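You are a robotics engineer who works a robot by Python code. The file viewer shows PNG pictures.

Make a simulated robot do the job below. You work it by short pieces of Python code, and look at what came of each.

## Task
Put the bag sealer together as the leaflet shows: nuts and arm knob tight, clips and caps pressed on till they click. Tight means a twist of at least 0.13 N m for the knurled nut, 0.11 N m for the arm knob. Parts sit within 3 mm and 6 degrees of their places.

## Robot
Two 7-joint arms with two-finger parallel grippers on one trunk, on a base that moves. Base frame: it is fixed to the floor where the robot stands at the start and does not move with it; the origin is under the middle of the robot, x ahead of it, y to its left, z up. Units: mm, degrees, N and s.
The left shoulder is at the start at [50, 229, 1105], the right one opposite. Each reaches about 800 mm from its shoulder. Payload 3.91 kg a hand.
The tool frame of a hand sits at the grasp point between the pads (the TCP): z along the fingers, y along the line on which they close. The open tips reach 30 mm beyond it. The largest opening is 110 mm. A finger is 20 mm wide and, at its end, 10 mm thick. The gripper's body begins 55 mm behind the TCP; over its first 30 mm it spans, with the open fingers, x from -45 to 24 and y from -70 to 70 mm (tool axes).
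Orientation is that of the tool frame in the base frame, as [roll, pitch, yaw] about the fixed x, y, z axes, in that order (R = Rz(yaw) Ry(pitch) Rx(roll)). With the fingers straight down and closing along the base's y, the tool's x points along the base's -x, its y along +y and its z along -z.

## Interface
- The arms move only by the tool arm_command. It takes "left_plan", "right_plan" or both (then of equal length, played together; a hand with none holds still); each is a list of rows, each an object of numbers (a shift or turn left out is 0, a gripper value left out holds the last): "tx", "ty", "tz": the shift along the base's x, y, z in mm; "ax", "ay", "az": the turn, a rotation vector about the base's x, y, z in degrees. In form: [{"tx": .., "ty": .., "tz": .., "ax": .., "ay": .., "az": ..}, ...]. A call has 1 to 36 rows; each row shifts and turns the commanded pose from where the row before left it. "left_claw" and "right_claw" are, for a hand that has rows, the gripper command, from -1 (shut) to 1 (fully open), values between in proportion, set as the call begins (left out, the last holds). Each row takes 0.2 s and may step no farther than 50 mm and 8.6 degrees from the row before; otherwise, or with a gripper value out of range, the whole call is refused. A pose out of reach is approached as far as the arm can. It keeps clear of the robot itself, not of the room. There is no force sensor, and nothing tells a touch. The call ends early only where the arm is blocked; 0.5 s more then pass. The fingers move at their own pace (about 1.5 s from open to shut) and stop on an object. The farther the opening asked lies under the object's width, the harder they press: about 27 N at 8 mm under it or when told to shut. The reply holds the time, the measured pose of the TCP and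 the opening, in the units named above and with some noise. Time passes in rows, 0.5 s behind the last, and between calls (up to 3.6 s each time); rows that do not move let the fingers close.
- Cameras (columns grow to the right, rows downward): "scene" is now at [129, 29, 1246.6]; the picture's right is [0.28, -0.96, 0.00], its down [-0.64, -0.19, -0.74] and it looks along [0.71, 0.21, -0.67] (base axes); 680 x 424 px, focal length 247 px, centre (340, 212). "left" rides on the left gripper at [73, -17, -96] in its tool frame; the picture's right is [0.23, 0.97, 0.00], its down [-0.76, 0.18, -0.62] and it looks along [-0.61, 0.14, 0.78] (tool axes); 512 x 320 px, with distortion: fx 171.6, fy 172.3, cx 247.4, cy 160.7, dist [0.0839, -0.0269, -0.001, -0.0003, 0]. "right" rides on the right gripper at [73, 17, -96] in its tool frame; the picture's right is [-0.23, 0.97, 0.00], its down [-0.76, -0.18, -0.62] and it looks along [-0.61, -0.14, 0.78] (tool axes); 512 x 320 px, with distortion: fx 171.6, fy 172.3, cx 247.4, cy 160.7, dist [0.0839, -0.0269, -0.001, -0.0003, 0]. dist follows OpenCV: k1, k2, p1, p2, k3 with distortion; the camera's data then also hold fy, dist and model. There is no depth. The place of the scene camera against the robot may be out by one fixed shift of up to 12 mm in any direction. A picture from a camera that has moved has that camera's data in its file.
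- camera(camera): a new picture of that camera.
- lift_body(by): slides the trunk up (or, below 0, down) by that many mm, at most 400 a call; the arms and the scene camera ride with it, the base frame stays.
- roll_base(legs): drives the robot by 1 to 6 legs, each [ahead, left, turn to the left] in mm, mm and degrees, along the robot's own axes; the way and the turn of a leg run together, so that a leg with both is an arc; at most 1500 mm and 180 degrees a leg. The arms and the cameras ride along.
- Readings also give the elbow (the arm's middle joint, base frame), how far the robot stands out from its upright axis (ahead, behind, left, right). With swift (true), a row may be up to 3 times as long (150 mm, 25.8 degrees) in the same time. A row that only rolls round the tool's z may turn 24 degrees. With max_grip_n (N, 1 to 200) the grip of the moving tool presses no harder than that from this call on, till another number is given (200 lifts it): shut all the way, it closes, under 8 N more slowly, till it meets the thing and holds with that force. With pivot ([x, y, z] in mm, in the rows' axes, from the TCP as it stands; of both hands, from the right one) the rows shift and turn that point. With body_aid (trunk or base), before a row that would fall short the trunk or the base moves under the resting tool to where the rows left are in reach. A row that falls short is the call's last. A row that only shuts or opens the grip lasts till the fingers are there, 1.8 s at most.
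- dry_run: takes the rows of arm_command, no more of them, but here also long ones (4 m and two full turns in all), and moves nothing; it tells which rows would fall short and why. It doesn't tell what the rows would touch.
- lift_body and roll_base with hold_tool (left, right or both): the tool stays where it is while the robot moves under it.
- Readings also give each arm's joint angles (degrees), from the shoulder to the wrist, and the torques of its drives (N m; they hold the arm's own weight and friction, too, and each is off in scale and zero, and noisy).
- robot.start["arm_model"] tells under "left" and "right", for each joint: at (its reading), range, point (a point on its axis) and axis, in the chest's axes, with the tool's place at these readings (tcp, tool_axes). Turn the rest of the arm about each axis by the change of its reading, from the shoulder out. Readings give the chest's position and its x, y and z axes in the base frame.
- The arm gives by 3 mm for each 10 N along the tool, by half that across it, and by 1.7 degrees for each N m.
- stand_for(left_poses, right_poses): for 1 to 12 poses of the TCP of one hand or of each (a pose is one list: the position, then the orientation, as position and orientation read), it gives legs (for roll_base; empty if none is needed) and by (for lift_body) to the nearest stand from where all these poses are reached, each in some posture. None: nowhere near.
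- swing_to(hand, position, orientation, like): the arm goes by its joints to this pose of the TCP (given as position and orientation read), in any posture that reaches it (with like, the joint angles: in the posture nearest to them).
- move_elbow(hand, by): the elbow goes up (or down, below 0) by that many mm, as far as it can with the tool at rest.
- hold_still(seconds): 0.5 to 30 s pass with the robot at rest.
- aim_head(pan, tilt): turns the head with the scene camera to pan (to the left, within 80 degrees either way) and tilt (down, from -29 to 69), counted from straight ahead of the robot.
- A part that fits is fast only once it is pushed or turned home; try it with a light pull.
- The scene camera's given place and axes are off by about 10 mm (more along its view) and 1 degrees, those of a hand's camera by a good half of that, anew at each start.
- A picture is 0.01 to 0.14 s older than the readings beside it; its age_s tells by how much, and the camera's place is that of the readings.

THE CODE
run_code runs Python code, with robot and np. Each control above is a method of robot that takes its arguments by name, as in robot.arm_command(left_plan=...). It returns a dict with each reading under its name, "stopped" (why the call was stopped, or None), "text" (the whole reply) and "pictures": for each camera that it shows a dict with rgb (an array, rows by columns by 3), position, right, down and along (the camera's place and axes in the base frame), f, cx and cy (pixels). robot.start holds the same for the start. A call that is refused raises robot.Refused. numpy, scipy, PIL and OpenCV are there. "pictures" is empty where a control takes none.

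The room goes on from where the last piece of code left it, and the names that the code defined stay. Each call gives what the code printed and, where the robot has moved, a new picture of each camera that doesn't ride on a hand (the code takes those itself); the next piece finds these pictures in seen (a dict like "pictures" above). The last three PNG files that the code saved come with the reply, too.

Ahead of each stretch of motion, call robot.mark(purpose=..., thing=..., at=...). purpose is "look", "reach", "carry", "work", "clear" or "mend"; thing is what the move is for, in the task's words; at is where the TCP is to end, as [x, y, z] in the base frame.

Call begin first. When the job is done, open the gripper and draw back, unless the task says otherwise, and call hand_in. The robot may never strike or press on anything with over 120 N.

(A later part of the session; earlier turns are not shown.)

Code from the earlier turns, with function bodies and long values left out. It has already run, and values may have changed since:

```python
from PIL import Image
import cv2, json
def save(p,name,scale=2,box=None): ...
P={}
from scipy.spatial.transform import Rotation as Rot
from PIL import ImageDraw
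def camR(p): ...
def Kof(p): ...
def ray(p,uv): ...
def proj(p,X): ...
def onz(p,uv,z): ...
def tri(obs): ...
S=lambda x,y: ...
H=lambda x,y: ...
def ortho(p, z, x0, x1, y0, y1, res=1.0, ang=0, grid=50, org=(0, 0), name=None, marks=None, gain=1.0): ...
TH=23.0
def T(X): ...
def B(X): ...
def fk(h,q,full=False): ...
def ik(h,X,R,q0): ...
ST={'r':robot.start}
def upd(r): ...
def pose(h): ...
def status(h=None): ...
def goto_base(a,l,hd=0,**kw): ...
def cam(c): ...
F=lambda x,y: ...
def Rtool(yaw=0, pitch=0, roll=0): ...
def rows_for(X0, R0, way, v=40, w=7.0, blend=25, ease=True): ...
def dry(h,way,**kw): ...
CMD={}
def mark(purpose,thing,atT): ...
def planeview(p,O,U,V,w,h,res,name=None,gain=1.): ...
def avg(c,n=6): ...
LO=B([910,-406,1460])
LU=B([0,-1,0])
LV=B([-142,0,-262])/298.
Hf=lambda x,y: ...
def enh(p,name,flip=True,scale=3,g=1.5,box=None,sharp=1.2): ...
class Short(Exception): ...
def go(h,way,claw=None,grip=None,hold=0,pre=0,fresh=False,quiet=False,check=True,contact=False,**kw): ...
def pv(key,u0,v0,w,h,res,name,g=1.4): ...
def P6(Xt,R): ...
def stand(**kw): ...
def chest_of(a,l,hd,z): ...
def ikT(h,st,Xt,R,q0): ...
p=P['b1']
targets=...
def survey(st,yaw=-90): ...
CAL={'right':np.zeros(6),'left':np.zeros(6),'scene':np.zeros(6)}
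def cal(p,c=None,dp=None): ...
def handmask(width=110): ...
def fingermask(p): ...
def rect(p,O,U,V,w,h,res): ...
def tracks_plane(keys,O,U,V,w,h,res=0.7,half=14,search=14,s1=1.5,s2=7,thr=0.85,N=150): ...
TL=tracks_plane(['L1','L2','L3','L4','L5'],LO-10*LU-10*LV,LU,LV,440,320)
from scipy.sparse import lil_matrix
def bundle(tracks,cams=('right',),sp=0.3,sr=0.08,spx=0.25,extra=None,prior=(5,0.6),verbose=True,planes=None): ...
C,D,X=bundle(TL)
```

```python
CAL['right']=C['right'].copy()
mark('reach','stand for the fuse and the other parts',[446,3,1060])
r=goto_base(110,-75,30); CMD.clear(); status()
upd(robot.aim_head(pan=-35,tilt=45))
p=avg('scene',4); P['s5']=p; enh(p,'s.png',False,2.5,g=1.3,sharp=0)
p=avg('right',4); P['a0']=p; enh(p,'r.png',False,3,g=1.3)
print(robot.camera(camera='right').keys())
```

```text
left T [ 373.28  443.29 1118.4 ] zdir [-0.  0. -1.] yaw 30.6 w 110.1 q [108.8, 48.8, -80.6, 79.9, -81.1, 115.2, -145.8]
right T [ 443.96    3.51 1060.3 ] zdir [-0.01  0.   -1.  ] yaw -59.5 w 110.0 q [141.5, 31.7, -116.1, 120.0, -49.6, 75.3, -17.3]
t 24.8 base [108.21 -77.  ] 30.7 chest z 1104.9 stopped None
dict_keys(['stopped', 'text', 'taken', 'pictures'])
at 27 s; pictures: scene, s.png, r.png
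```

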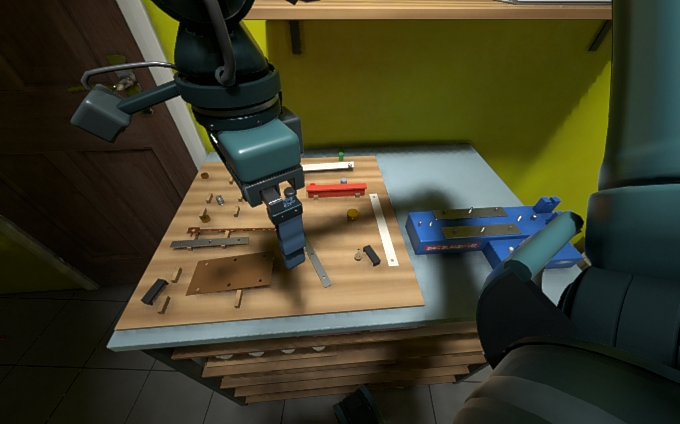

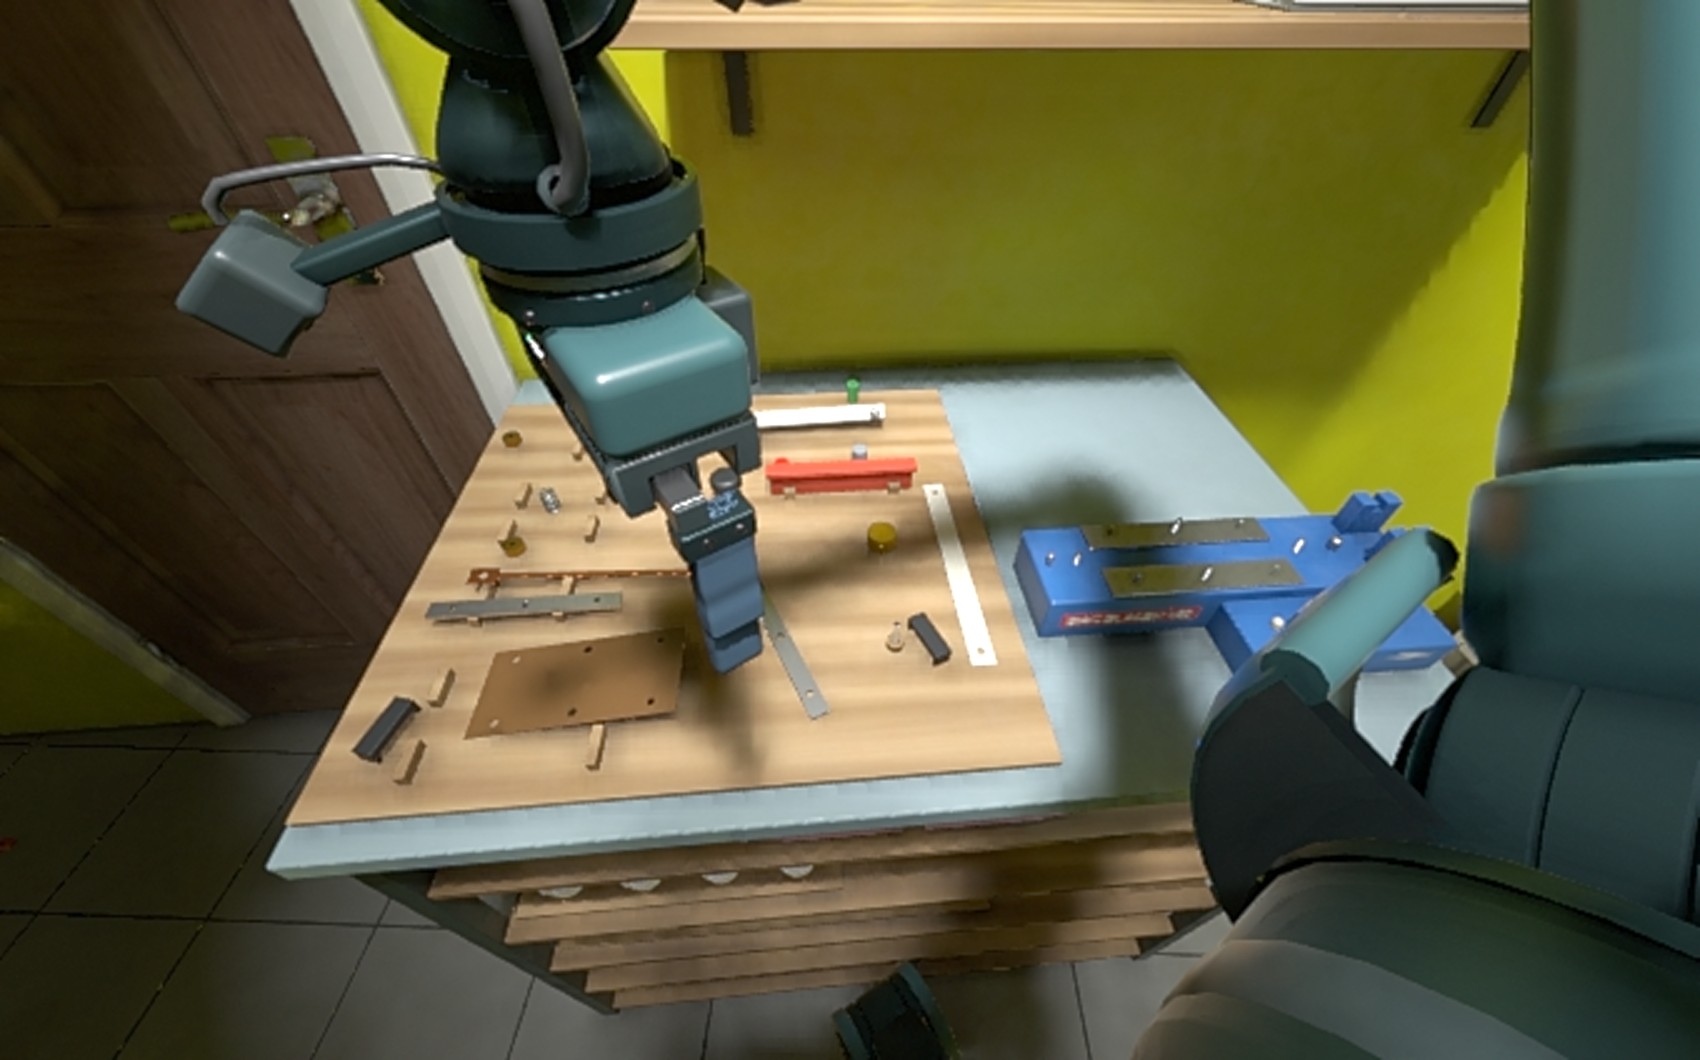

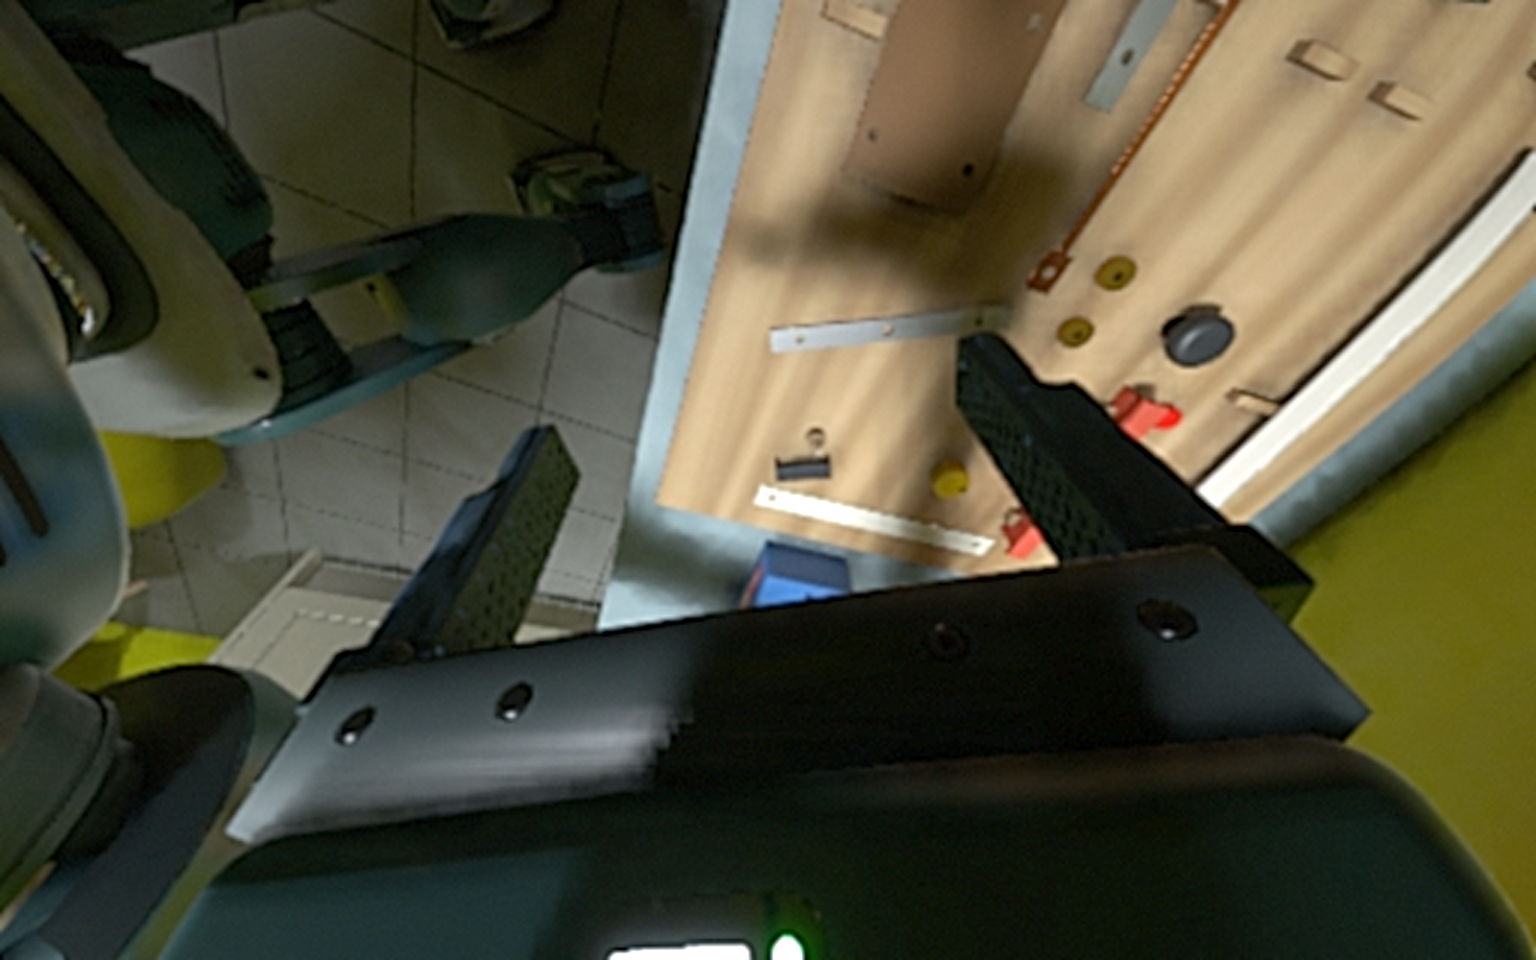

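```python
def claw(w): return float(np.clip(2*w/110-1,-1,1))
def snap(key,n=6,c='right'):
    p=avg(c,n); P[key]=p; return p
mark('reach','fuse',[545,-130,890])
go('right',[(B([535,-70,950]),Rtool(-35))],claw=claw(60),hold=1)
snap('a1')
go('right',[(B([545,-122,885]),Rtool(-90))],hold=1)
snap('a2')
enh(P['a1'],'r.png',False,3,g=1.2); enh(P['a2'],'r2.png',False,3,g=1.2)
```

```text
rows 7 err T [-0.34  0.03  0.  ] rot [ 0.08 -0.06 -0.3 ]
right T [534.66 -69.97 950.  ] zdir [ 0.  0. -1.] yaw -35.3 w 59.8 q [126.3, 51.4, -125.2, 124.4, -74.7, 73.6, -50.3]
t 29.3 base [108.11 -76.74] 30.7 chest z 1105.5 stopped None
rows 11 err T [-0.34 -1.21  0.4 ] rot [ 0.2 -0.1  0.2]
right T [ 544.66 -123.21  885.4 ] zdir [ 0.  0. -1.] yaw -89.8 w 59.8 q [114.2, 64.7, -123.8, 128.1, -89.1, 74.5, 0.7]
t 31.6 base [108.11 -76.74] 30.7 chest z 1104.8 stopped None
at 32 s; pictures: scene, r.png, r2.png
```

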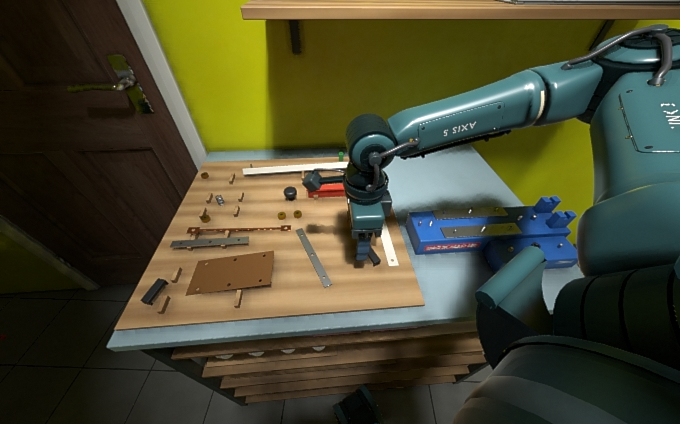

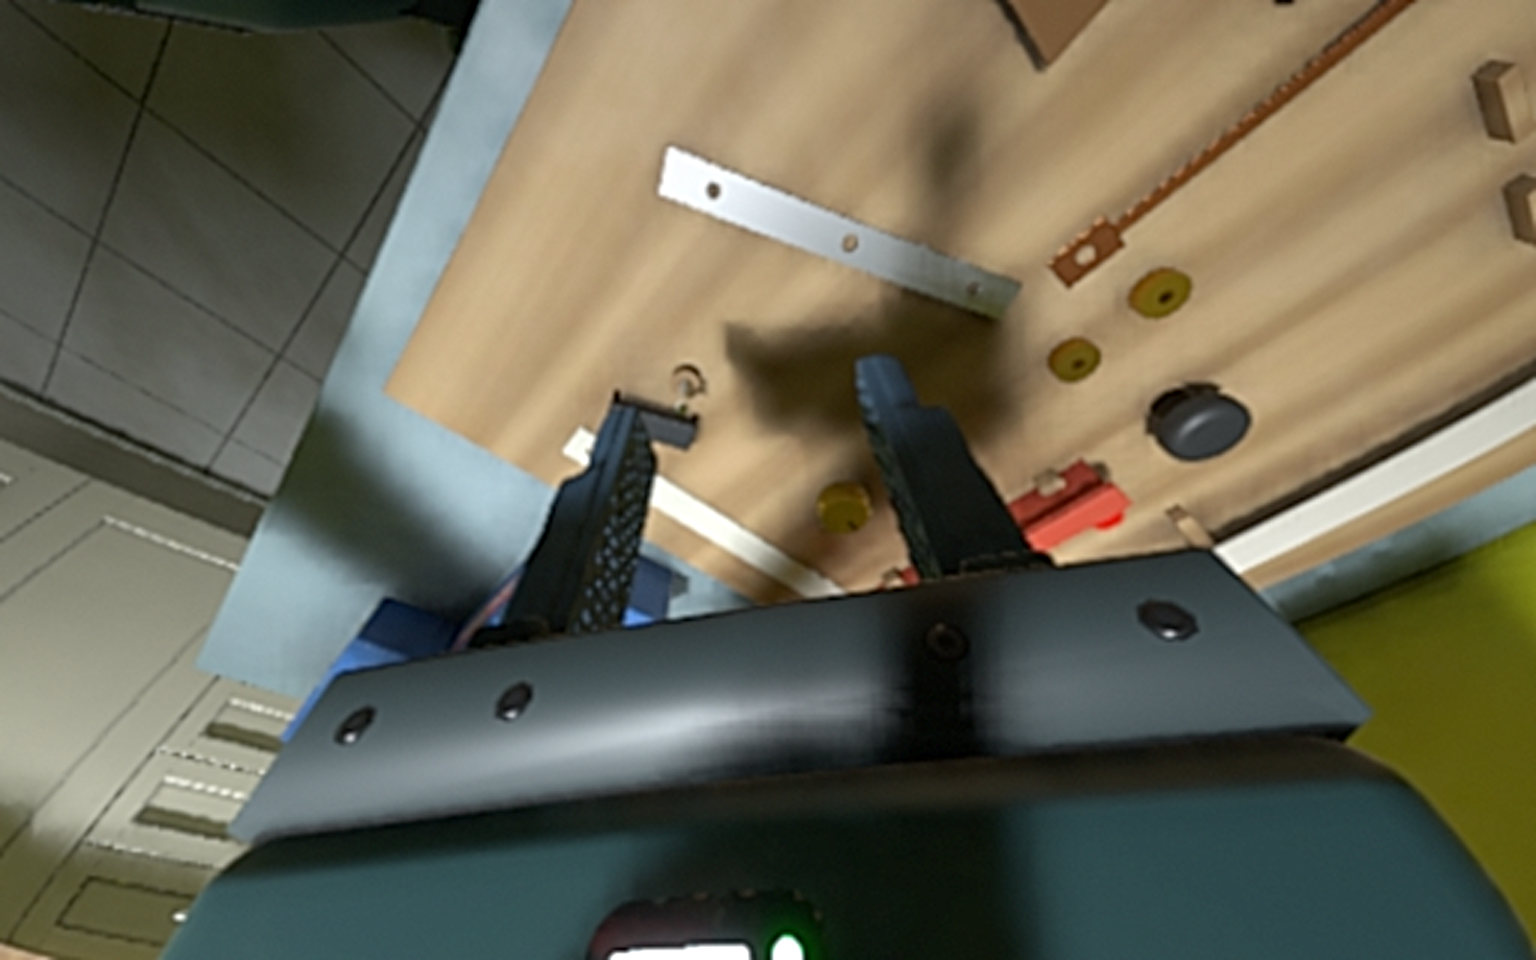

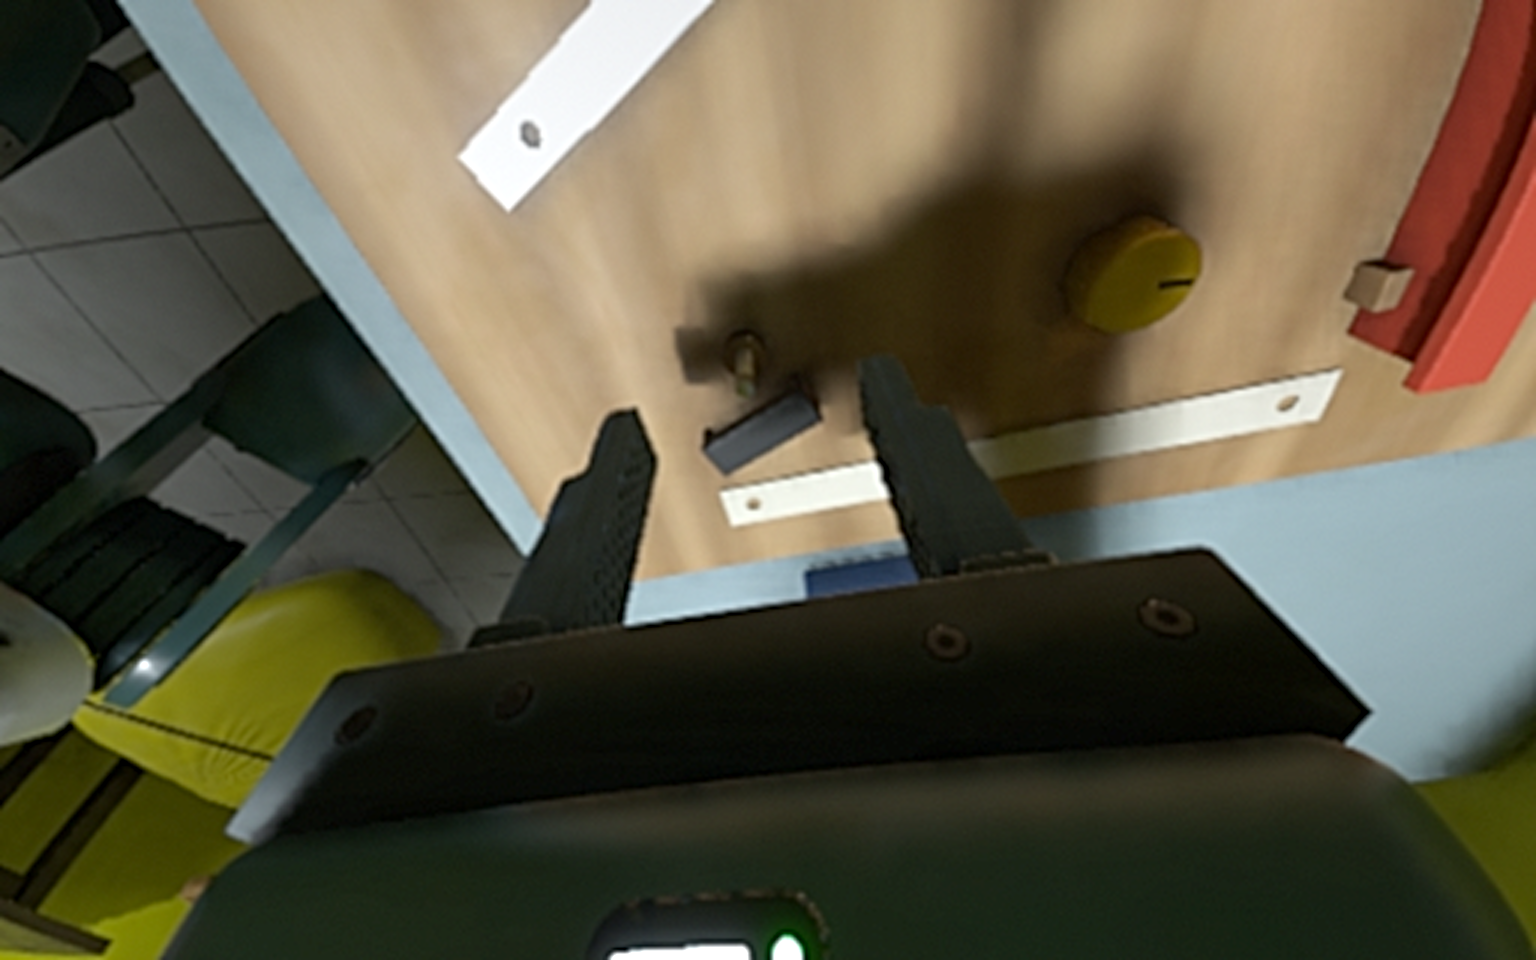

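```python
for k in ('scene','s1','s2','s3'): P[k]['cam']='scene'
P['right']['st']={k:v for k,v in robot.start.items() if k not in('pictures','text','arm_model')}
def topv(k,z,a0,a1,l0,l1,res,name=None,grid=50,marks=None,gain=1.2): return ortho(cal(P[k]),z,a0,a1,l0,l1,res,TH,grid,name=name,marks=marks,gain=gain)
ims=[topv(k,790,420,800,-260,120,0.5) for k in ('right','a0','a1','a2')]
def sheet(ims,name,cols=2):
    w=max(i.width for i in ims);h=max(i.height for i in ims); S_=Image.new('RGB',(w*cols,h*((len(ims)+cols-1)//cols)))
    for i,m in enumerate(ims): S_.paste(m,(w*(i%cols),h*(i//cols)))
    S_.save(name)
sheet(ims,'o.png')
```

```text
at 32 s; pictures: o.png
```

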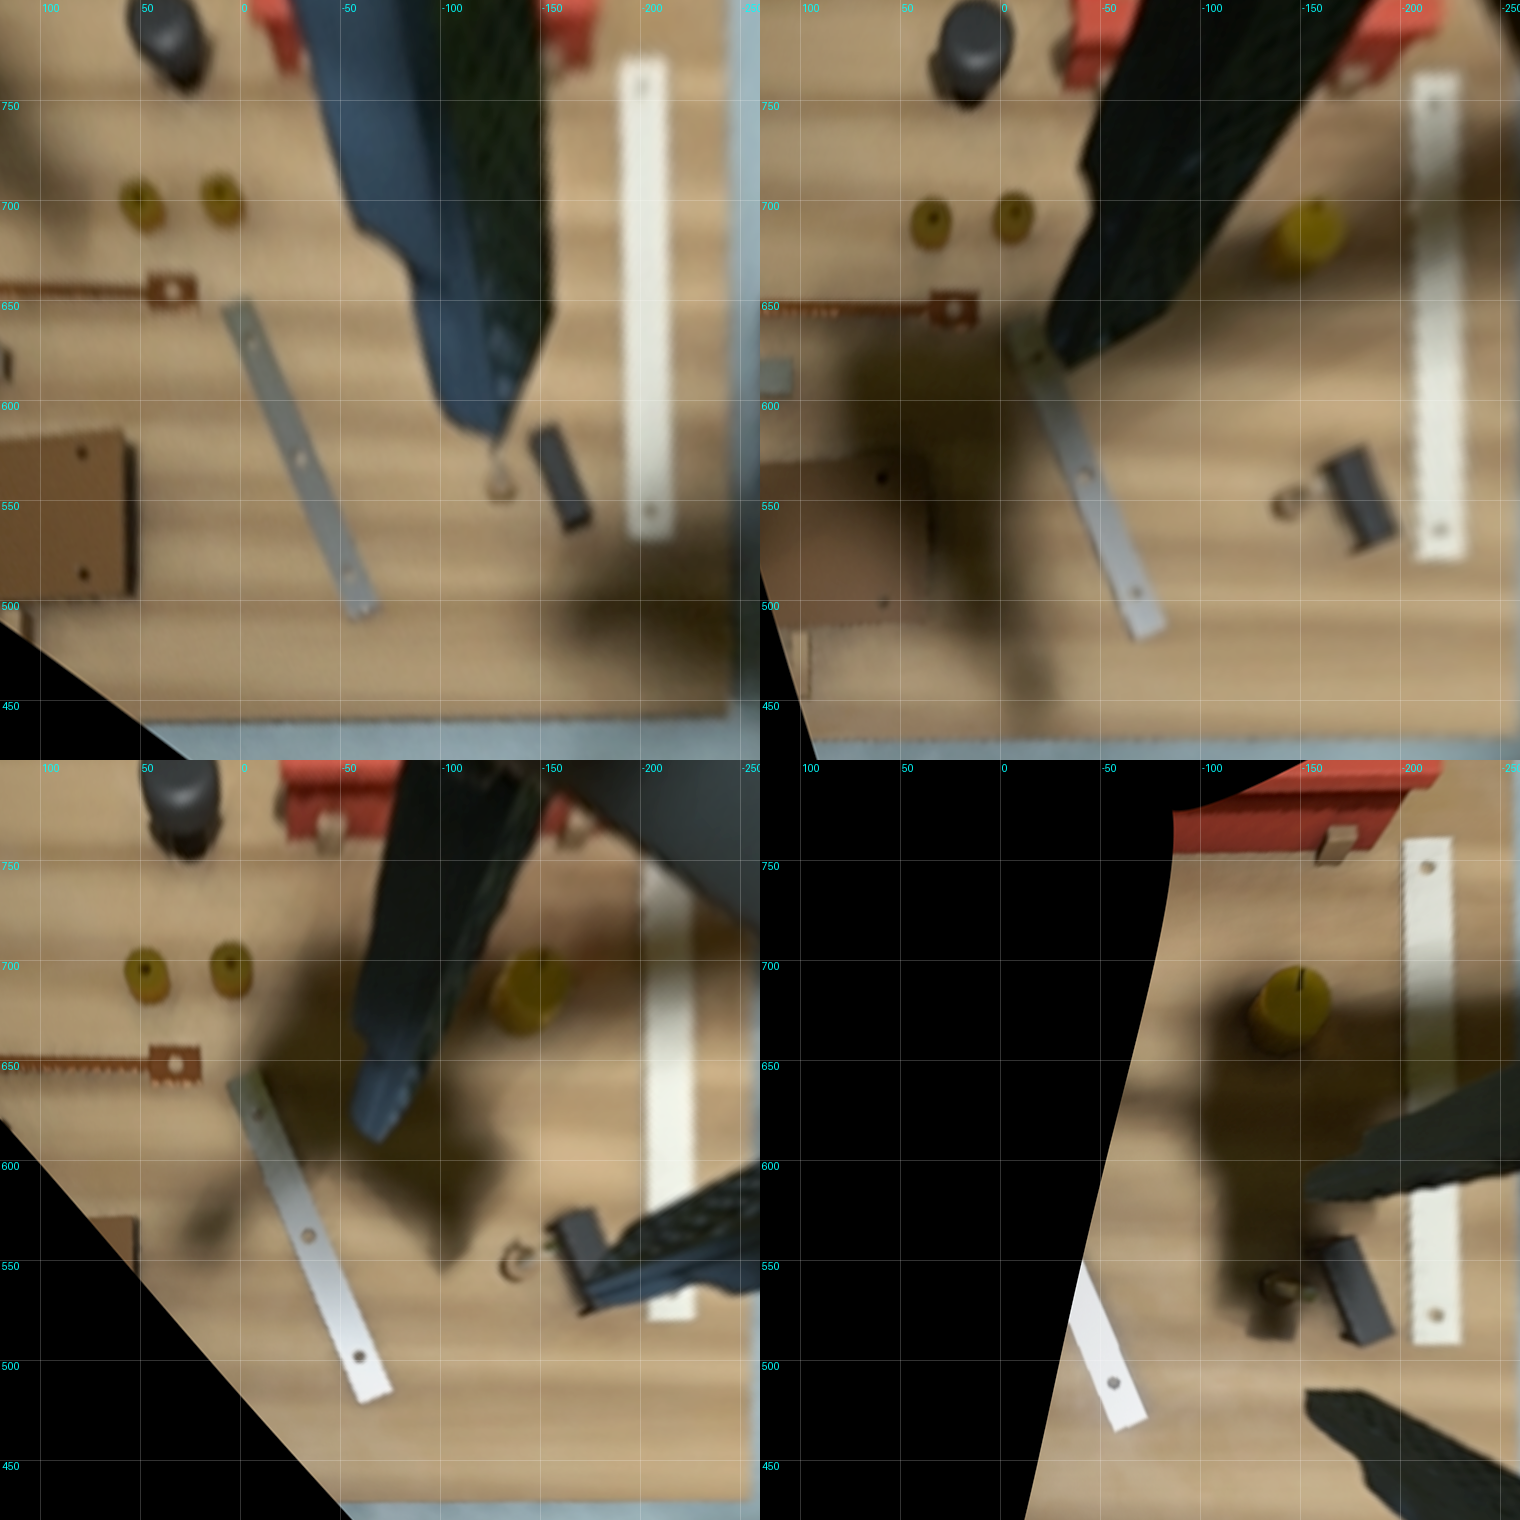

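```python
def oc(k,X,Y,z=790,a1=800,l1=120,res=0.5): return (k,proj(cal(P[k]),B([a1-(Y%760)*res,l1-(X%760)*res,z]))[0])
TM=[[oc('right',350,577),oc('a0',1137,593),oc('a1',359,1356),oc('a2',1113,1383)],
[oc('right',302,459),oc('a0',1086,475),oc('a1',309,1236)],
[oc('right',251,344),oc('a0',1037,357),oc('a1',258,1114)],
[oc('right',651,511),oc('a0',1441,530),oc('a2',1436,1315)],
[oc('right',642,87),oc('a0',1435,104),oc('a2',1427,867)],
[oc('right',173,291),oc('a0',954,309),oc('a1',176,1064)],
[oc('right',82,453),oc('a0',882,478)],[oc('right',84,574),oc('a0',883,601)],
[oc('right',137,197),oc('a0',933,218),oc('a1',145,969)],[oc('right',218,191),oc('a0',1014,212),oc('a1',231,963)]]
C,D,X=bundle(TL+TM,sp=0.5,sr=0.15)
print(T(X[-len(TM):]))
CAL['right']=C['right'].copy()
```

```text
cal [-2.44  0.01 -2.87 -0.25  0.11 -0.03] 
 sd [1.19 1.69 1.7  0.17 0.16 0.19]
L1 93 px med 0.02 rms 0.05 [ 0.62  0.64  0.12 -0.05 -0.03  0.08]
L2 44 px med 0.02 rms 0.04 [ 0.3  -0.08  0.66  0.06 -0.1  -0.02]
L3 50 px med 0.02 rms 0.05 [-0.16  0.02 -0.82 -0.02  0.15 -0.05]
L4 79 px med 0.03 rms 0.07 [-0.62 -0.21 -0.24  0.02 -0.06  0.06]
L5 34 px med 0.02 rms 0.06 [-0.13 -0.37  0.29  0.03 -0.05 -0.1 ]
a0 10 px med 0.07 rms 0.13 [-0.23  0.2   0.05  0.09  0.01 -0.01]
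a1 6 px med 0.06 rms 0.11 [ 0.03 -0.43  0.38 -0.11 -0.1   0.01]
a2 3 px med 0.03 rms 0.04 [ 0.13 -0.   -0.34  0.05  0.   -0.04]
right 10 px med 0.08 rms 0.20 [ 0.07  0.23 -0.08  0.05  0.07  0.06]
[[ 498.77  -52.61  811.22]
 [ 554.77  -29.39  809.9 ]
 [ 609.79   -5.66  811.85]
 [ 529.32 -196.56  810.01]
 [ 728.02 -191.33  812.1 ]
 [ 634.68   32.68  809.27]
 [ 547.74   67.23  826.37]
 [ 492.31   66.64  825.82]
 [ 668.6    44.01  821.56]
 [ 672.42    6.42  820.03]]
at 32 s; pictures: none, as the robot has not moved
```

```python
UA=B([1,0,0]);UL=B([0,1,0])
TB=tracks_plane(['a2','a1','a0','right'],B([400,-290,810]),UA,UL,540,620,res=0.8,half=11,search=8,s1=1.5,s2=6,thr=0.85,N=120)
print(len(TB),np.bincount([len(t) for t in TB]))
XB=np.array([T(tri([(cal(P[k]),uv) for k,uv in t])[0]) for t in TB])
TB=[t for t,x in zip(TB,XB) if abs(x[2]-810)<4]; print(len(TB))
# scene and left: hand-picked holes
ex=[[('scene',S(785,482)),('left',H(491,112)),('s5',F(811,694))],[('scene',S(736,413)),('left',H(562,206)),('s5',F(779,635))],[('scene',S(696,353)),('left',H(619,285))],
[('scene',S(1015,423)),('left',H(316,204)),('s5',F(981,650))],[('scene',S(937,229)),('s5',F(935,492))],[('scene',S(636,334)),('left',H(678,305))],
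[('scene',S(572,417)),('left',H(693,173))],[('scene',S(568,492)),('left',H(669,58)),('s5',F(650,702))],[],[]]
TM2=[a+b for a,b in zip(TM,ex)]
TM2+=[[('scene',S(349,530)),('left',H(876,8)),('s5',F(494,723))],[('scene',S(368,451)),('left',H(875,129)),('s5',F(516,659)),('a0',H(1035,22))],[('scene',S(312,345)),('left',H(944,254)),('s5',F(484,576))],
 [('scene',S(1134,553)),('left',H(152,34)),('right',H(776,293)),('s5',F(1061,763)),('a0',H(657,502)),('a1',H(384,390))]]
C,D,X=bundle(TL+TB+TM2,cams=('right','left','scene'),sp=0.5,sr=0.15,prior=(7,0.7))
print(T(X[-len(TM2):]))
for c in C: CAL[c]=C[c].copy()
for k in D: P[k]['dp']=D[k]
ims=[topv(k,810,420,800,-260,120,0.5) for k in ('s5','a0','a1','a2')]; sheet(ims,'o.png')
```

```text
21 [ 0  0  9 12]
14
cal [ -3.71   0.63  -3.22  -0.17   0.22   0.02   6.14  -4.88  -2.13  -0.17  -1.08  -0.87 -13.66  -6.71   7.09   0.25   0.72  -0.74] 
 sd [1.03 1.56 1.62 0.16 0.14 0.17 2.03 3.03 2.49 0.42 0.27 0.26 2.42 2.52 1.85 0.24 0.25 0.23]
L1 93 px med 0.02 rms 0.05 [ 0.58  0.58  0.04 -0.06 -0.03  0.05]
L2 44 px med 0.02 rms 0.05 [ 0.41  0.03  0.68  0.07 -0.09 -0.02]
L3 50 px med 0.02 rms 0.05 [-0.    0.13 -0.84 -0.03  0.16 -0.04]
L4 79 px med 0.03 rms 0.07 [-0.73 -0.35 -0.2   0.05 -0.08  0.02]
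L5 34 px med 0.02 rms 0.06 [-0.26 -0.39  0.33  0.02 -0.06 -0.12]
a0 24 px med 0.08 rms 3.23 [-0.23  0.14  0.56  0.08  0.04 -0.01]
a1 17 px med 0.07 rms 0.11 [-0.03 -0.47  0.17 -0.02 -0.1   0.06]
a2 10 px med 0.04 rms 0.07 [ 0.15 -0.05 -0.52  0.05 -0.03 -0.1 ]
left 11 px med 0.16 rms 4.03 [-0.03  0.02 -0.01 -0.06 -0.02  0.  ]
right 21 px med 0.10 rms 0.24 [ 0.1   0.28 -0.21  0.03  0.08  0.1 ]
s5 9 px med 0.29 rms 3.75 [-0.05 -0.09  0.23 -0.05  0.01  0.01]
scene 12 px med 0.14 rms 3.07 [ 0.09  0.17 -0.22  0.01 -0.03 -0.01]
[[ 498.2   -52.55  812.07]
 [ 553.25  -29.1   813.33]
 [ 608.42   -5.95  813.89]
 [ 528.57 -194.97  812.29]
 [ 726.67 -190.94  813.37]
 [ 632.74   32.35  811.75]
 [ 546.58   66.96  827.71]
 [ 491.44   66.25  826.63]
 [ 667.83   44.02  822.62]
 [ 671.57    6.45  821.15]
 [ 491.4   183.52  809.49]
 [ 538.42  147.84  817.37]
 [ 622.32  226.58  828.67]
 [ 432.75 -232.37  808.68]]
at 32 s; pictures: o.png
```

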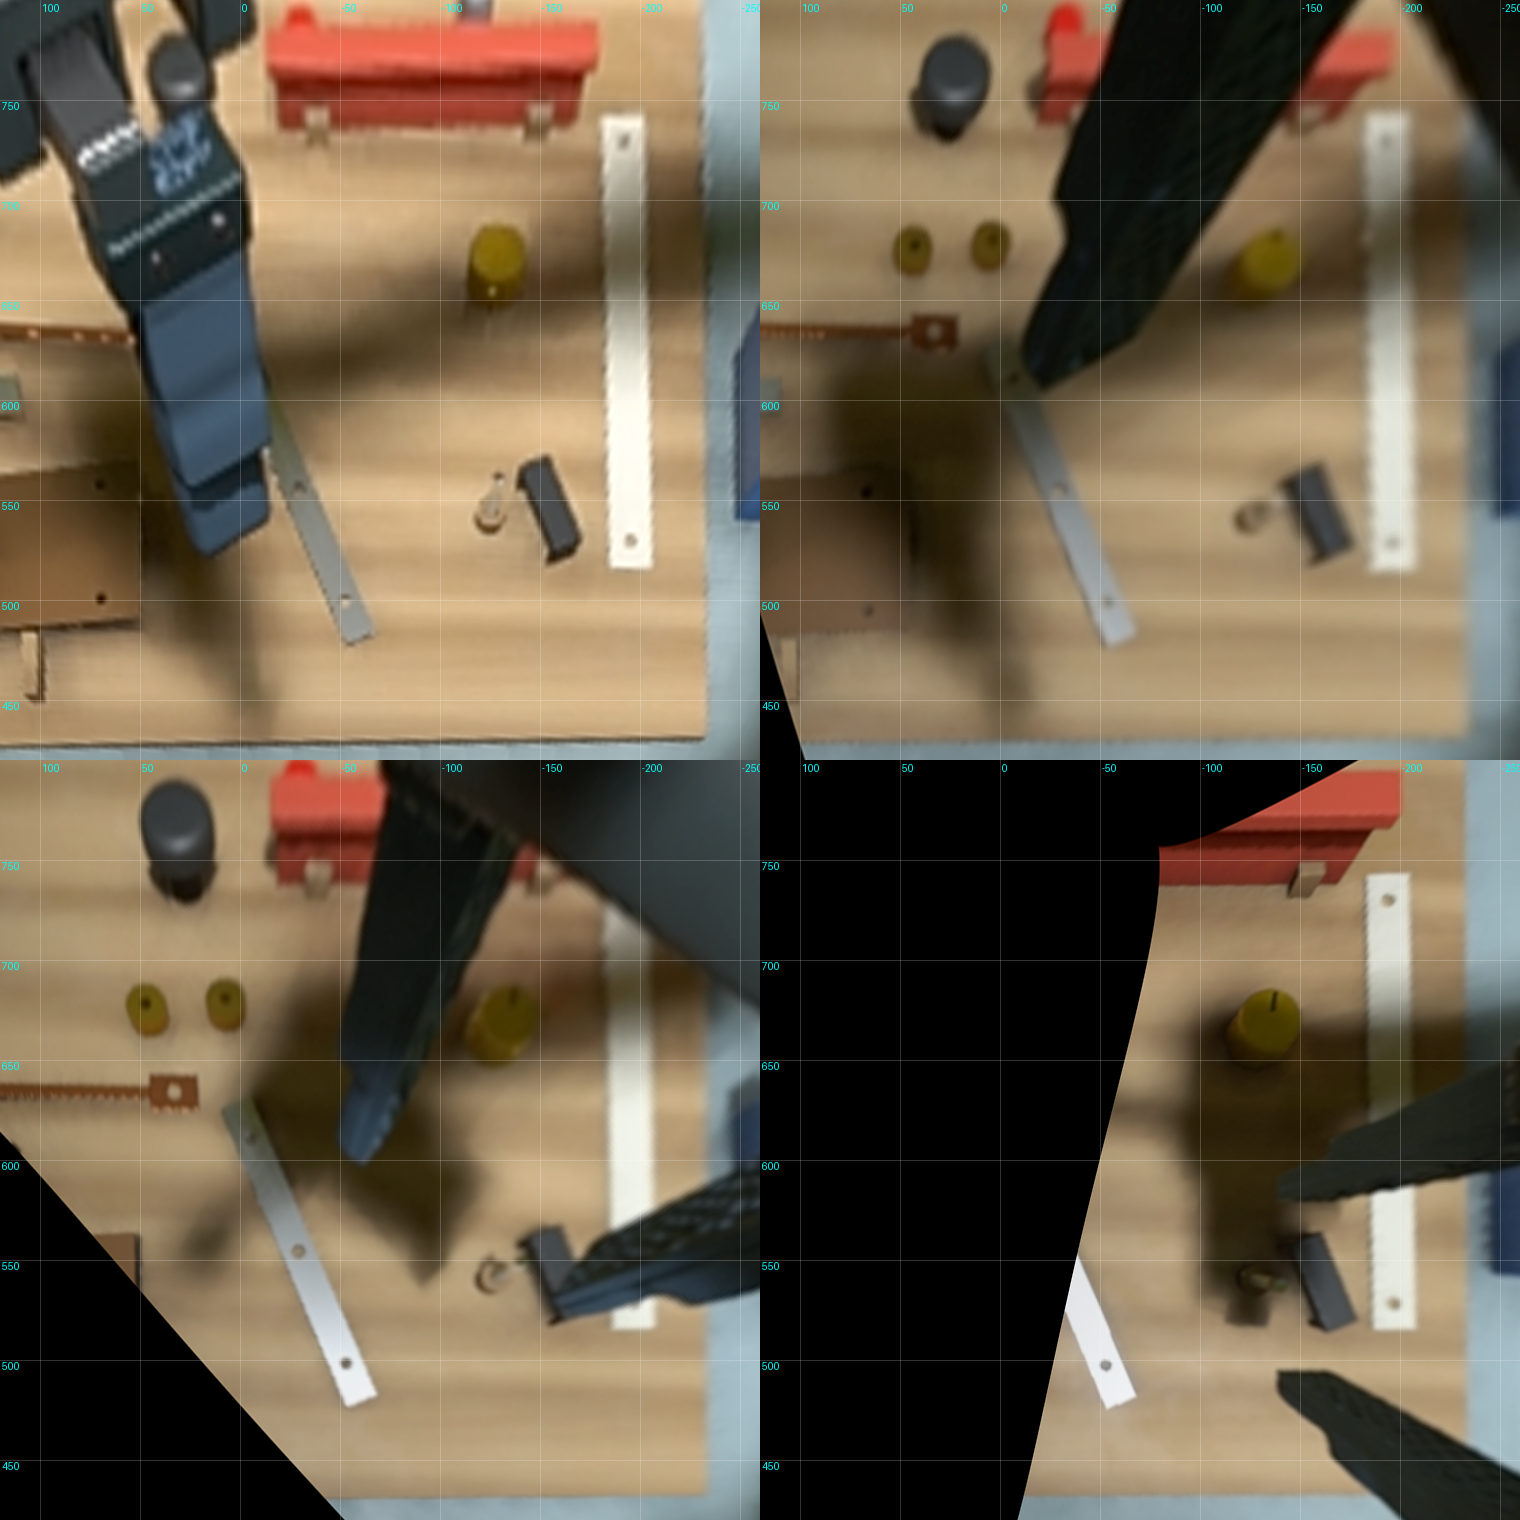

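```python
TM2[11]=TM2[11][:3]
def tpose(k):
    st=P[k]['st']; h=P[k]['cam']; return np.array(st[h+'_position']),Rot.from_euler('xyz',st[h+'_orientation'],degrees=True).as_matrix()
def zoom(k,c,r=25,size=500,pts=None,lines=None,g=1.3,sharp=0.8,ticks=True,ry=None):
    p=P[k] if isinstance(k,str) else k; ry=ry or r
    a=p['rgb'].astype(np.float32); a=a+sharp*(a-cv2.GaussianBlur(a,(0,0),1.0)); s=size/(2*r); x0,y0=round(c[0])-r,round(c[1])-ry
    M=np.array([[1/s,0,x0],[0,1/s,y0]]); im=cv2.warpAffine(a,M,(size,int(2*ry*s)),flags=cv2.INTER_CUBIC|cv2.WARP_INVERSE_MAP)
    im=Image.fromarray((np.clip(im/np.percentile(im,99.5),0,1)**(1/g)*255).astype(np.uint8)); d=ImageDraw.Draw(im,'RGBA')
    if ticks:
        st=5 if r<=30 else (10 if r<=80 else 20)
        for x in range(int(np.ceil(x0/st)*st),x0+2*r,st): d.line([((x-x0)*s,0),((x-x0)*s,8)],fill=(0,255,255,255)); d.text(((x-x0)*s-8,9),str(x),fill=(0,255,255,255))
        for y in range(int(np.ceil(y0/st)*st),y0+2*ry,st): d.line([(0,(y-y0)*s),(8,(y-y0)*s)],fill=(0,255,255,255)); d.text((10,(y-y0)*s-5),str(y),fill=(0,255,255,255))
    for u in (pts if pts is not None else []):
        X,Y=(u[0]-x0)*s,(u[1]-y0)*s; d.line([(X-5,Y),(X+5,Y)],fill=(255,0,255,255)); d.line([(X,Y-5),(X,Y+5)],fill=(255,0,255,255))
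    for L in (lines or []):
        d.line([((u[0]-x0)*s,(u[1]-y0)*s) for u in L],fill=(255,0,0,200))
    if isinstance(k,str): d.text((size-70,im.height-14),'%s %d,%d'%(k,x0,y0),fill=(255,255,0,255))
    return im
def tproj(k,pts):
    X,R=tpose(k); return proj(cal(P[k],dp=np.zeros(6)),X+np.atleast_2d(pts)@R.T)
ims=[]
for k in ('b1','a2'):
    w=P[k]['st']['right_width']/2
    for sg in (-1,1):
        L=[tproj(k,[[10,sg*w,0],[10,sg*w,30],[-10,sg*w,30],[-10,sg*w,0]]),tproj(k,[[10,sg*w,30],[10,sg*(w+10),30],[10,sg*(w+10),0]])]
        ims.append(zoom(k,L[0][1]+[0,15],30,600,lines=L,g=1.8))
sheet(ims,'z.png')
```

```text
at 32 s; pictures: z.png
```

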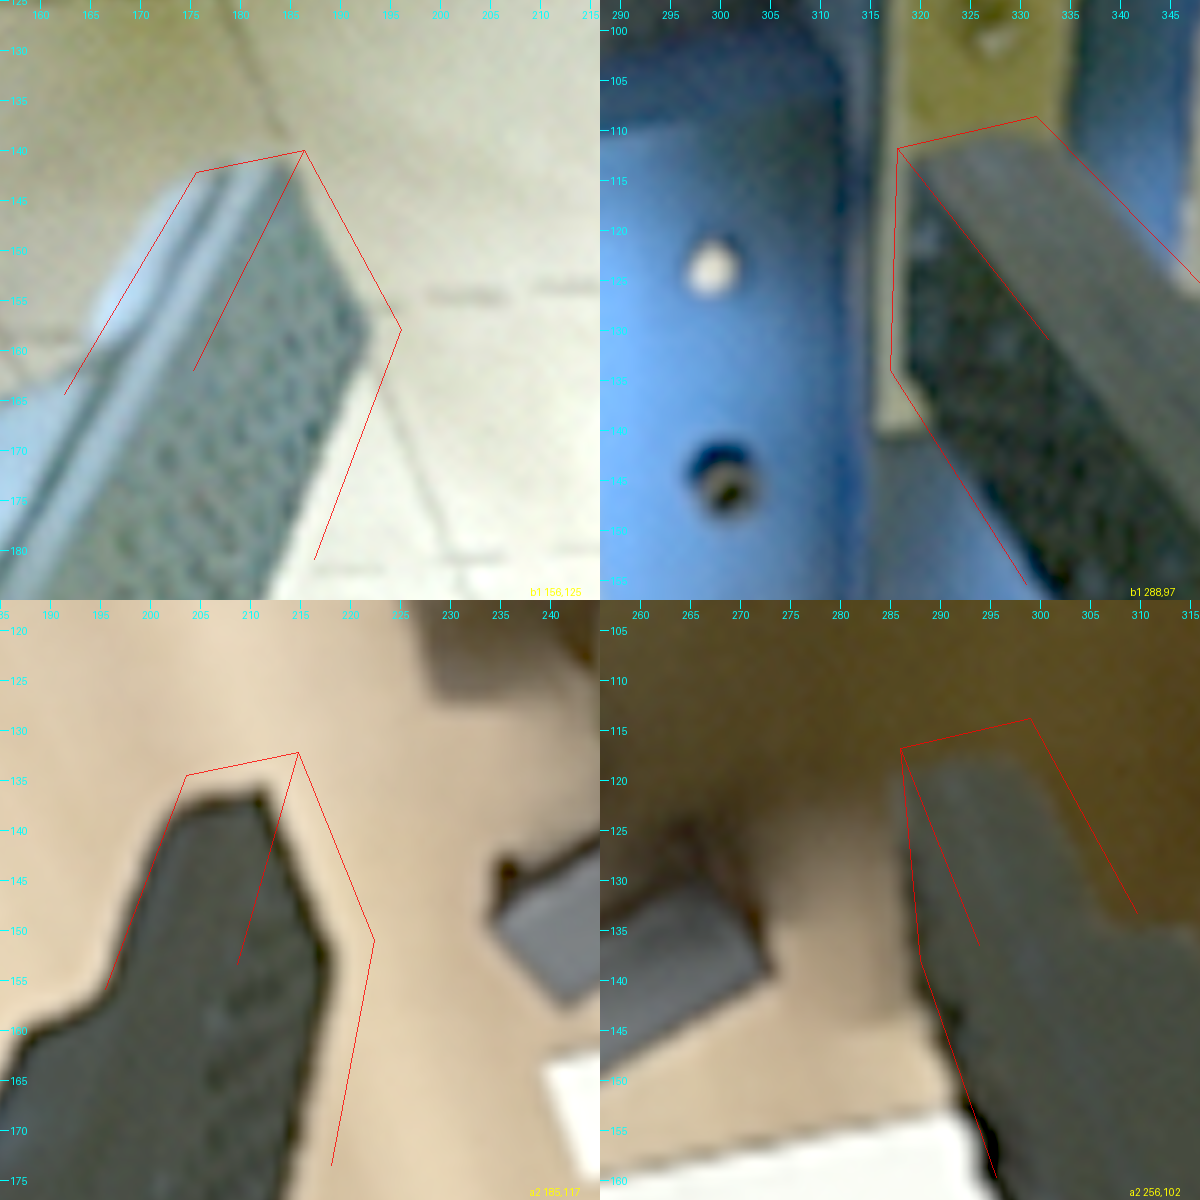

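```python
for k in ('right','L1','L2','L3','L4','L5','b1','a0','a1','a2'):
    X,R=tpose(k); p=P[k]; print(k,R.T@(p['position']-X),np.degrees(Rot.from_matrix(R.T@camR(p)).as_rotvec()),p['age_s'])
r=robot.camera(camera='right'); print(r['text'],r['taken']); print({k:v for k,v in r['pictures']['right'].items() if k!='rgb'})
print(ST['r']['text'])
```

```text
right [ 72.9  17.1 -96.7] [-27.33 -34.63  98.71] 0.045
L1 [ 73.75  16.64 -96.56] [-27.22 -34.68  98.78] 0.035
L2 [ 74.92  18.34 -97.3 ] [-27.43 -34.6   98.73] 0.042
L3 [ 73.22  17.14 -96.33] [-27.51 -34.65  98.74] 0.055
L4 [ 71.95  18.45 -94.9 ] [-27.16 -34.68  98.71] 0.031
L5 [ 73.32  17.52 -96.67] [-27.52 -34.39  98.7 ] 0.042
b1 [ 73.88  17.1  -95.81] [-27.48 -34.45  98.89] 0.046
a0 [ 74.23  16.26 -95.07] [-27.51 -34.56  98.78] 0.05
a1 [ 75.27  16.3  -95.27] [-27.52 -34.42  98.79] 0.031
a2 [ 72.49  16.62 -95.82] [-27.4  -34.8   98.88] 0.04
taken 
{'position': array([536.2, 172.2, 981.5]), 'right': array([ 0.99,  0.17, -0.  ]), 'down': array([ 0.13, -0.77,  0.62]), 'along': array([ 0.11, -0.61, -0.78]), 'f': 171.6, 'cx': 247.4, 'cy': 160.7, 'fy': 172.3, 'dist': array([ 0.08, -0.03, -0.  , -0.  ,  0.  ]), 'model': 'radial', 'age_s': 0.04}
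time: 31.6
left_position: [170.3, 554.0, 1118.5]
left_orientation: [180.0, 0.0, -126.4]
left_width: 110.1
left_joint angles: [108.9, 48.7, -80.5, 79.8, -81.1, 115.3, -145.8]
left_joint torques: [13.39, -2.6, 5.61, -1.2, -0.01, 0.01, -0.1]
left_elbow: [-75.6, 446.7, 1179.6]
right_position: [549.5, 99.4, 885.4]
right_orientation: [179.9, -0.2, 113.2]
right_width: 59.8
right_joint angles: [114.2, 64.7, -123.8, 128.1, -89.1, 74.5, 0.7]
right_joint torques: [10.45, -3.13, 7.4, -0.88, 0.04, 0.09, 0.1]
right_elbow: [648.4, -175.3, 1155.0]
right joints allow a turn about the tool's z of: [170.0, -170.0]
trunk travel left (down, up): [-325.0, 178.0]
robot x, y, heading: [129.5, -28.4, 53.7]
stands out: [539.0, 295.0, 514.0, 571.0]
chest position: [131.7, -27.4, 1104.8]
chest axes: [[0.5946, 0.804, 0.0], [-0.804, 0.5946, 0.0], [0.0, 0.0, 1.0]]
head pan, tilt: [-35.0, 45.1]
at 32 s; pictures: none, as the robot has not moved
```

```python
ks=['right','L1','L2','L3','L4','L5','b1','a0','a1','a2']
Mt=np.mean([tpose(k)[1].T@(P[k]['position']-tpose(k)[0]) for k in ks],0); MR=Rot.from_matrix([tpose(k)[1].T@camR(P[k]) for k in ks]).mean().as_matrix(); print(Mt,MR.T)
for k in P: P[k].pop('dp',None)
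TMr=[[o for o in t if P[o[0]]['cam']=='right'] for t in TM]
print('picture poses'); C,D,X=bundle(TL+TB+TMr,sp=0.02,sr=0.005,spx=0.15)
keep={k:dict(P[k]) for k in ks}
for k in ks:
    Xk,Rk=tpose(k); P[k]['position']=Xk+Rk@Mt; P[k]['right'],P[k]['down'],P[k]['along']=(Rk@MR).T
print('tool readings'); C,D,X=bundle(TL+TB+TMr,sp=0.02,sr=0.005,spx=0.15)
for k in ks:
    st=P[k]['st']; x,Rk=fk('right',st['right_joint angles']); Rc=np.array(st['chest axes']).T; Xk=np.array(st['chest position'])+Rc@x; Rk=Rc@Rk
    print(k,'fk-reading',T(Xk-tpose(k)[0]),'fk-picture',T(Xk+Rk@Mt-keep[k]['position']),'reading-picture',T(P[k]['position']-keep[k]['position']))
for k in ks: P[k]=keep[k]
```

```text
[ 73.59  17.15 -96.04] [[-0.23  0.97  0.  ]
 [-0.76 -0.18 -0.62]
 [-0.61 -0.14  0.78]]
picture poses
cal [-5.09 -0.32 -2.67 -0.21  0.4  -0.01] 
 sd [0.14 0.21 0.16 0.02 0.02 0.02]
L1 93 px med 0.15 rms 0.34 [ 0.09  0.19  0.06  0.01 -0.02  0.06]
L2 44 px med 0.20 rms 0.38 [ 0.04  0.    0.22  0.01 -0.04  0.  ]
L3 50 px med 0.20 rms 0.61 [-0.04  0.   -0.25 -0.01  0.05  0.  ]
L4 79 px med 0.10 rms 0.24 [-0.07 -0.05 -0.09  0.01  0.02 -0.02]
L5 34 px med 0.27 rms 0.42 [-0.02 -0.14  0.05 -0.   -0.01 -0.04]
a0 22 px med 0.09 rms 0.17 [-0.02  0.01 -0.01  0.    0.01  0.  ]
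a1 16 px med 0.16 rms 0.24 [ 0.04 -0.02  0.01 -0.   -0.01 -0.01]
a2 10 px med 0.05 rms 0.08 [ 0.01  0.    0.    0.   -0.    0.  ]
right 20 px med 0.18 rms 0.35 [-0.03  0.01 -0.01  0.    0.02  0.01]
tool readings
cal [-2.89 -0.9  -1.83 -0.3   0.27 -0.2 ] 
 sd [0.14 0.2  0.15 0.02 0.02 0.02]
L1 93 px med 0.15 rms 0.25 [ 0.02 -0.18 -0.07 -0.02  0.02 -0.05]
L2 44 px med 0.07 rms 0.43 [-0.05  0.09 -0.    0.01 -0.    0.03]
L3 50 px med 0.08 rms 0.27 [ 0.02 -0.08 -0.06  0.    0.02 -0.02]
L4 79 px med 0.13 rms 0.22 [ 0.01  0.18  0.08 -0.01 -0.02  0.05]
L5 34 px med 0.05 rms 0.32 [ 0.   -0.01  0.06  0.   -0.01 -0.  ]
a0 22 px med 0.10 rms 0.25 [-0.01  0.02 -0.01  0.01  0.    0.  ]
a1 16 px med 0.09 rms 0.16 [-0.02  0.   -0.01 -0.    0.01  0.  ]
a2 10 px med 0.07 rms 0.12 [ 0.   -0.02  0.   -0.   -0.    0.  ]
right 20 px med 0.14 rms 0.36 [ 0.02  0.    0.01  0.   -0.01 -0.01]
right fk-reading [ 0.74 -0.9   0.45] fk-picture [ 0.15 -0.42 -0.27] reading-picture [-0.62  0.31 -0.66]
L1 fk-reading [ 0.43 -0.31  0.38] fk-picture [1.   0.45 0.2 ] reading-picture [ 0.53  0.51 -0.14]
L2 fk-reading [-0.21  1.84  0.12] fk-picture [0.96 0.29 1.2 ] reading-picture [ 1.22 -1.48  1.04]
L3 fk-reading [ 0.31 -0.2  -0.12] fk-picture [ 0.54 -0.02 -0.61] reading-picture [ 0.14 -0.02 -0.45]
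L4 fk-reading [0.96 0.89 1.05] fk-picture [-0.62 -0.03 -0.09] reading-picture [-1.63 -1.3  -1.16]
L5 fk-reading [-0.8   0.17  1.42] fk-picture [-0.44 -0.18  0.9 ] reading-picture [ 0.35 -0.37 -0.58]
b1 fk-reading [-0.04  0.56  1.35] fk-picture [-0.23  0.39  1.54] reading-picture [ 0.05 -0.29  0.24]
a0 fk-reading [0.02 1.55 0.34] fk-picture [1.06 1.47 1.27] reading-picture [ 1.09 -0.11  0.97]
a1 fk-reading [-1.04 -0.24 -0.62] fk-picture [ 0.59 -0.7   0.15] reading-picture [ 1.85 -0.28  0.77]
a2 fk-reading [-0.25 -0.07  0.51] fk-picture [0.61 1.12 0.61] reading-picture [0.52 1.11 0.23]
at 32 s; pictures: none, as the robot has not moved
```

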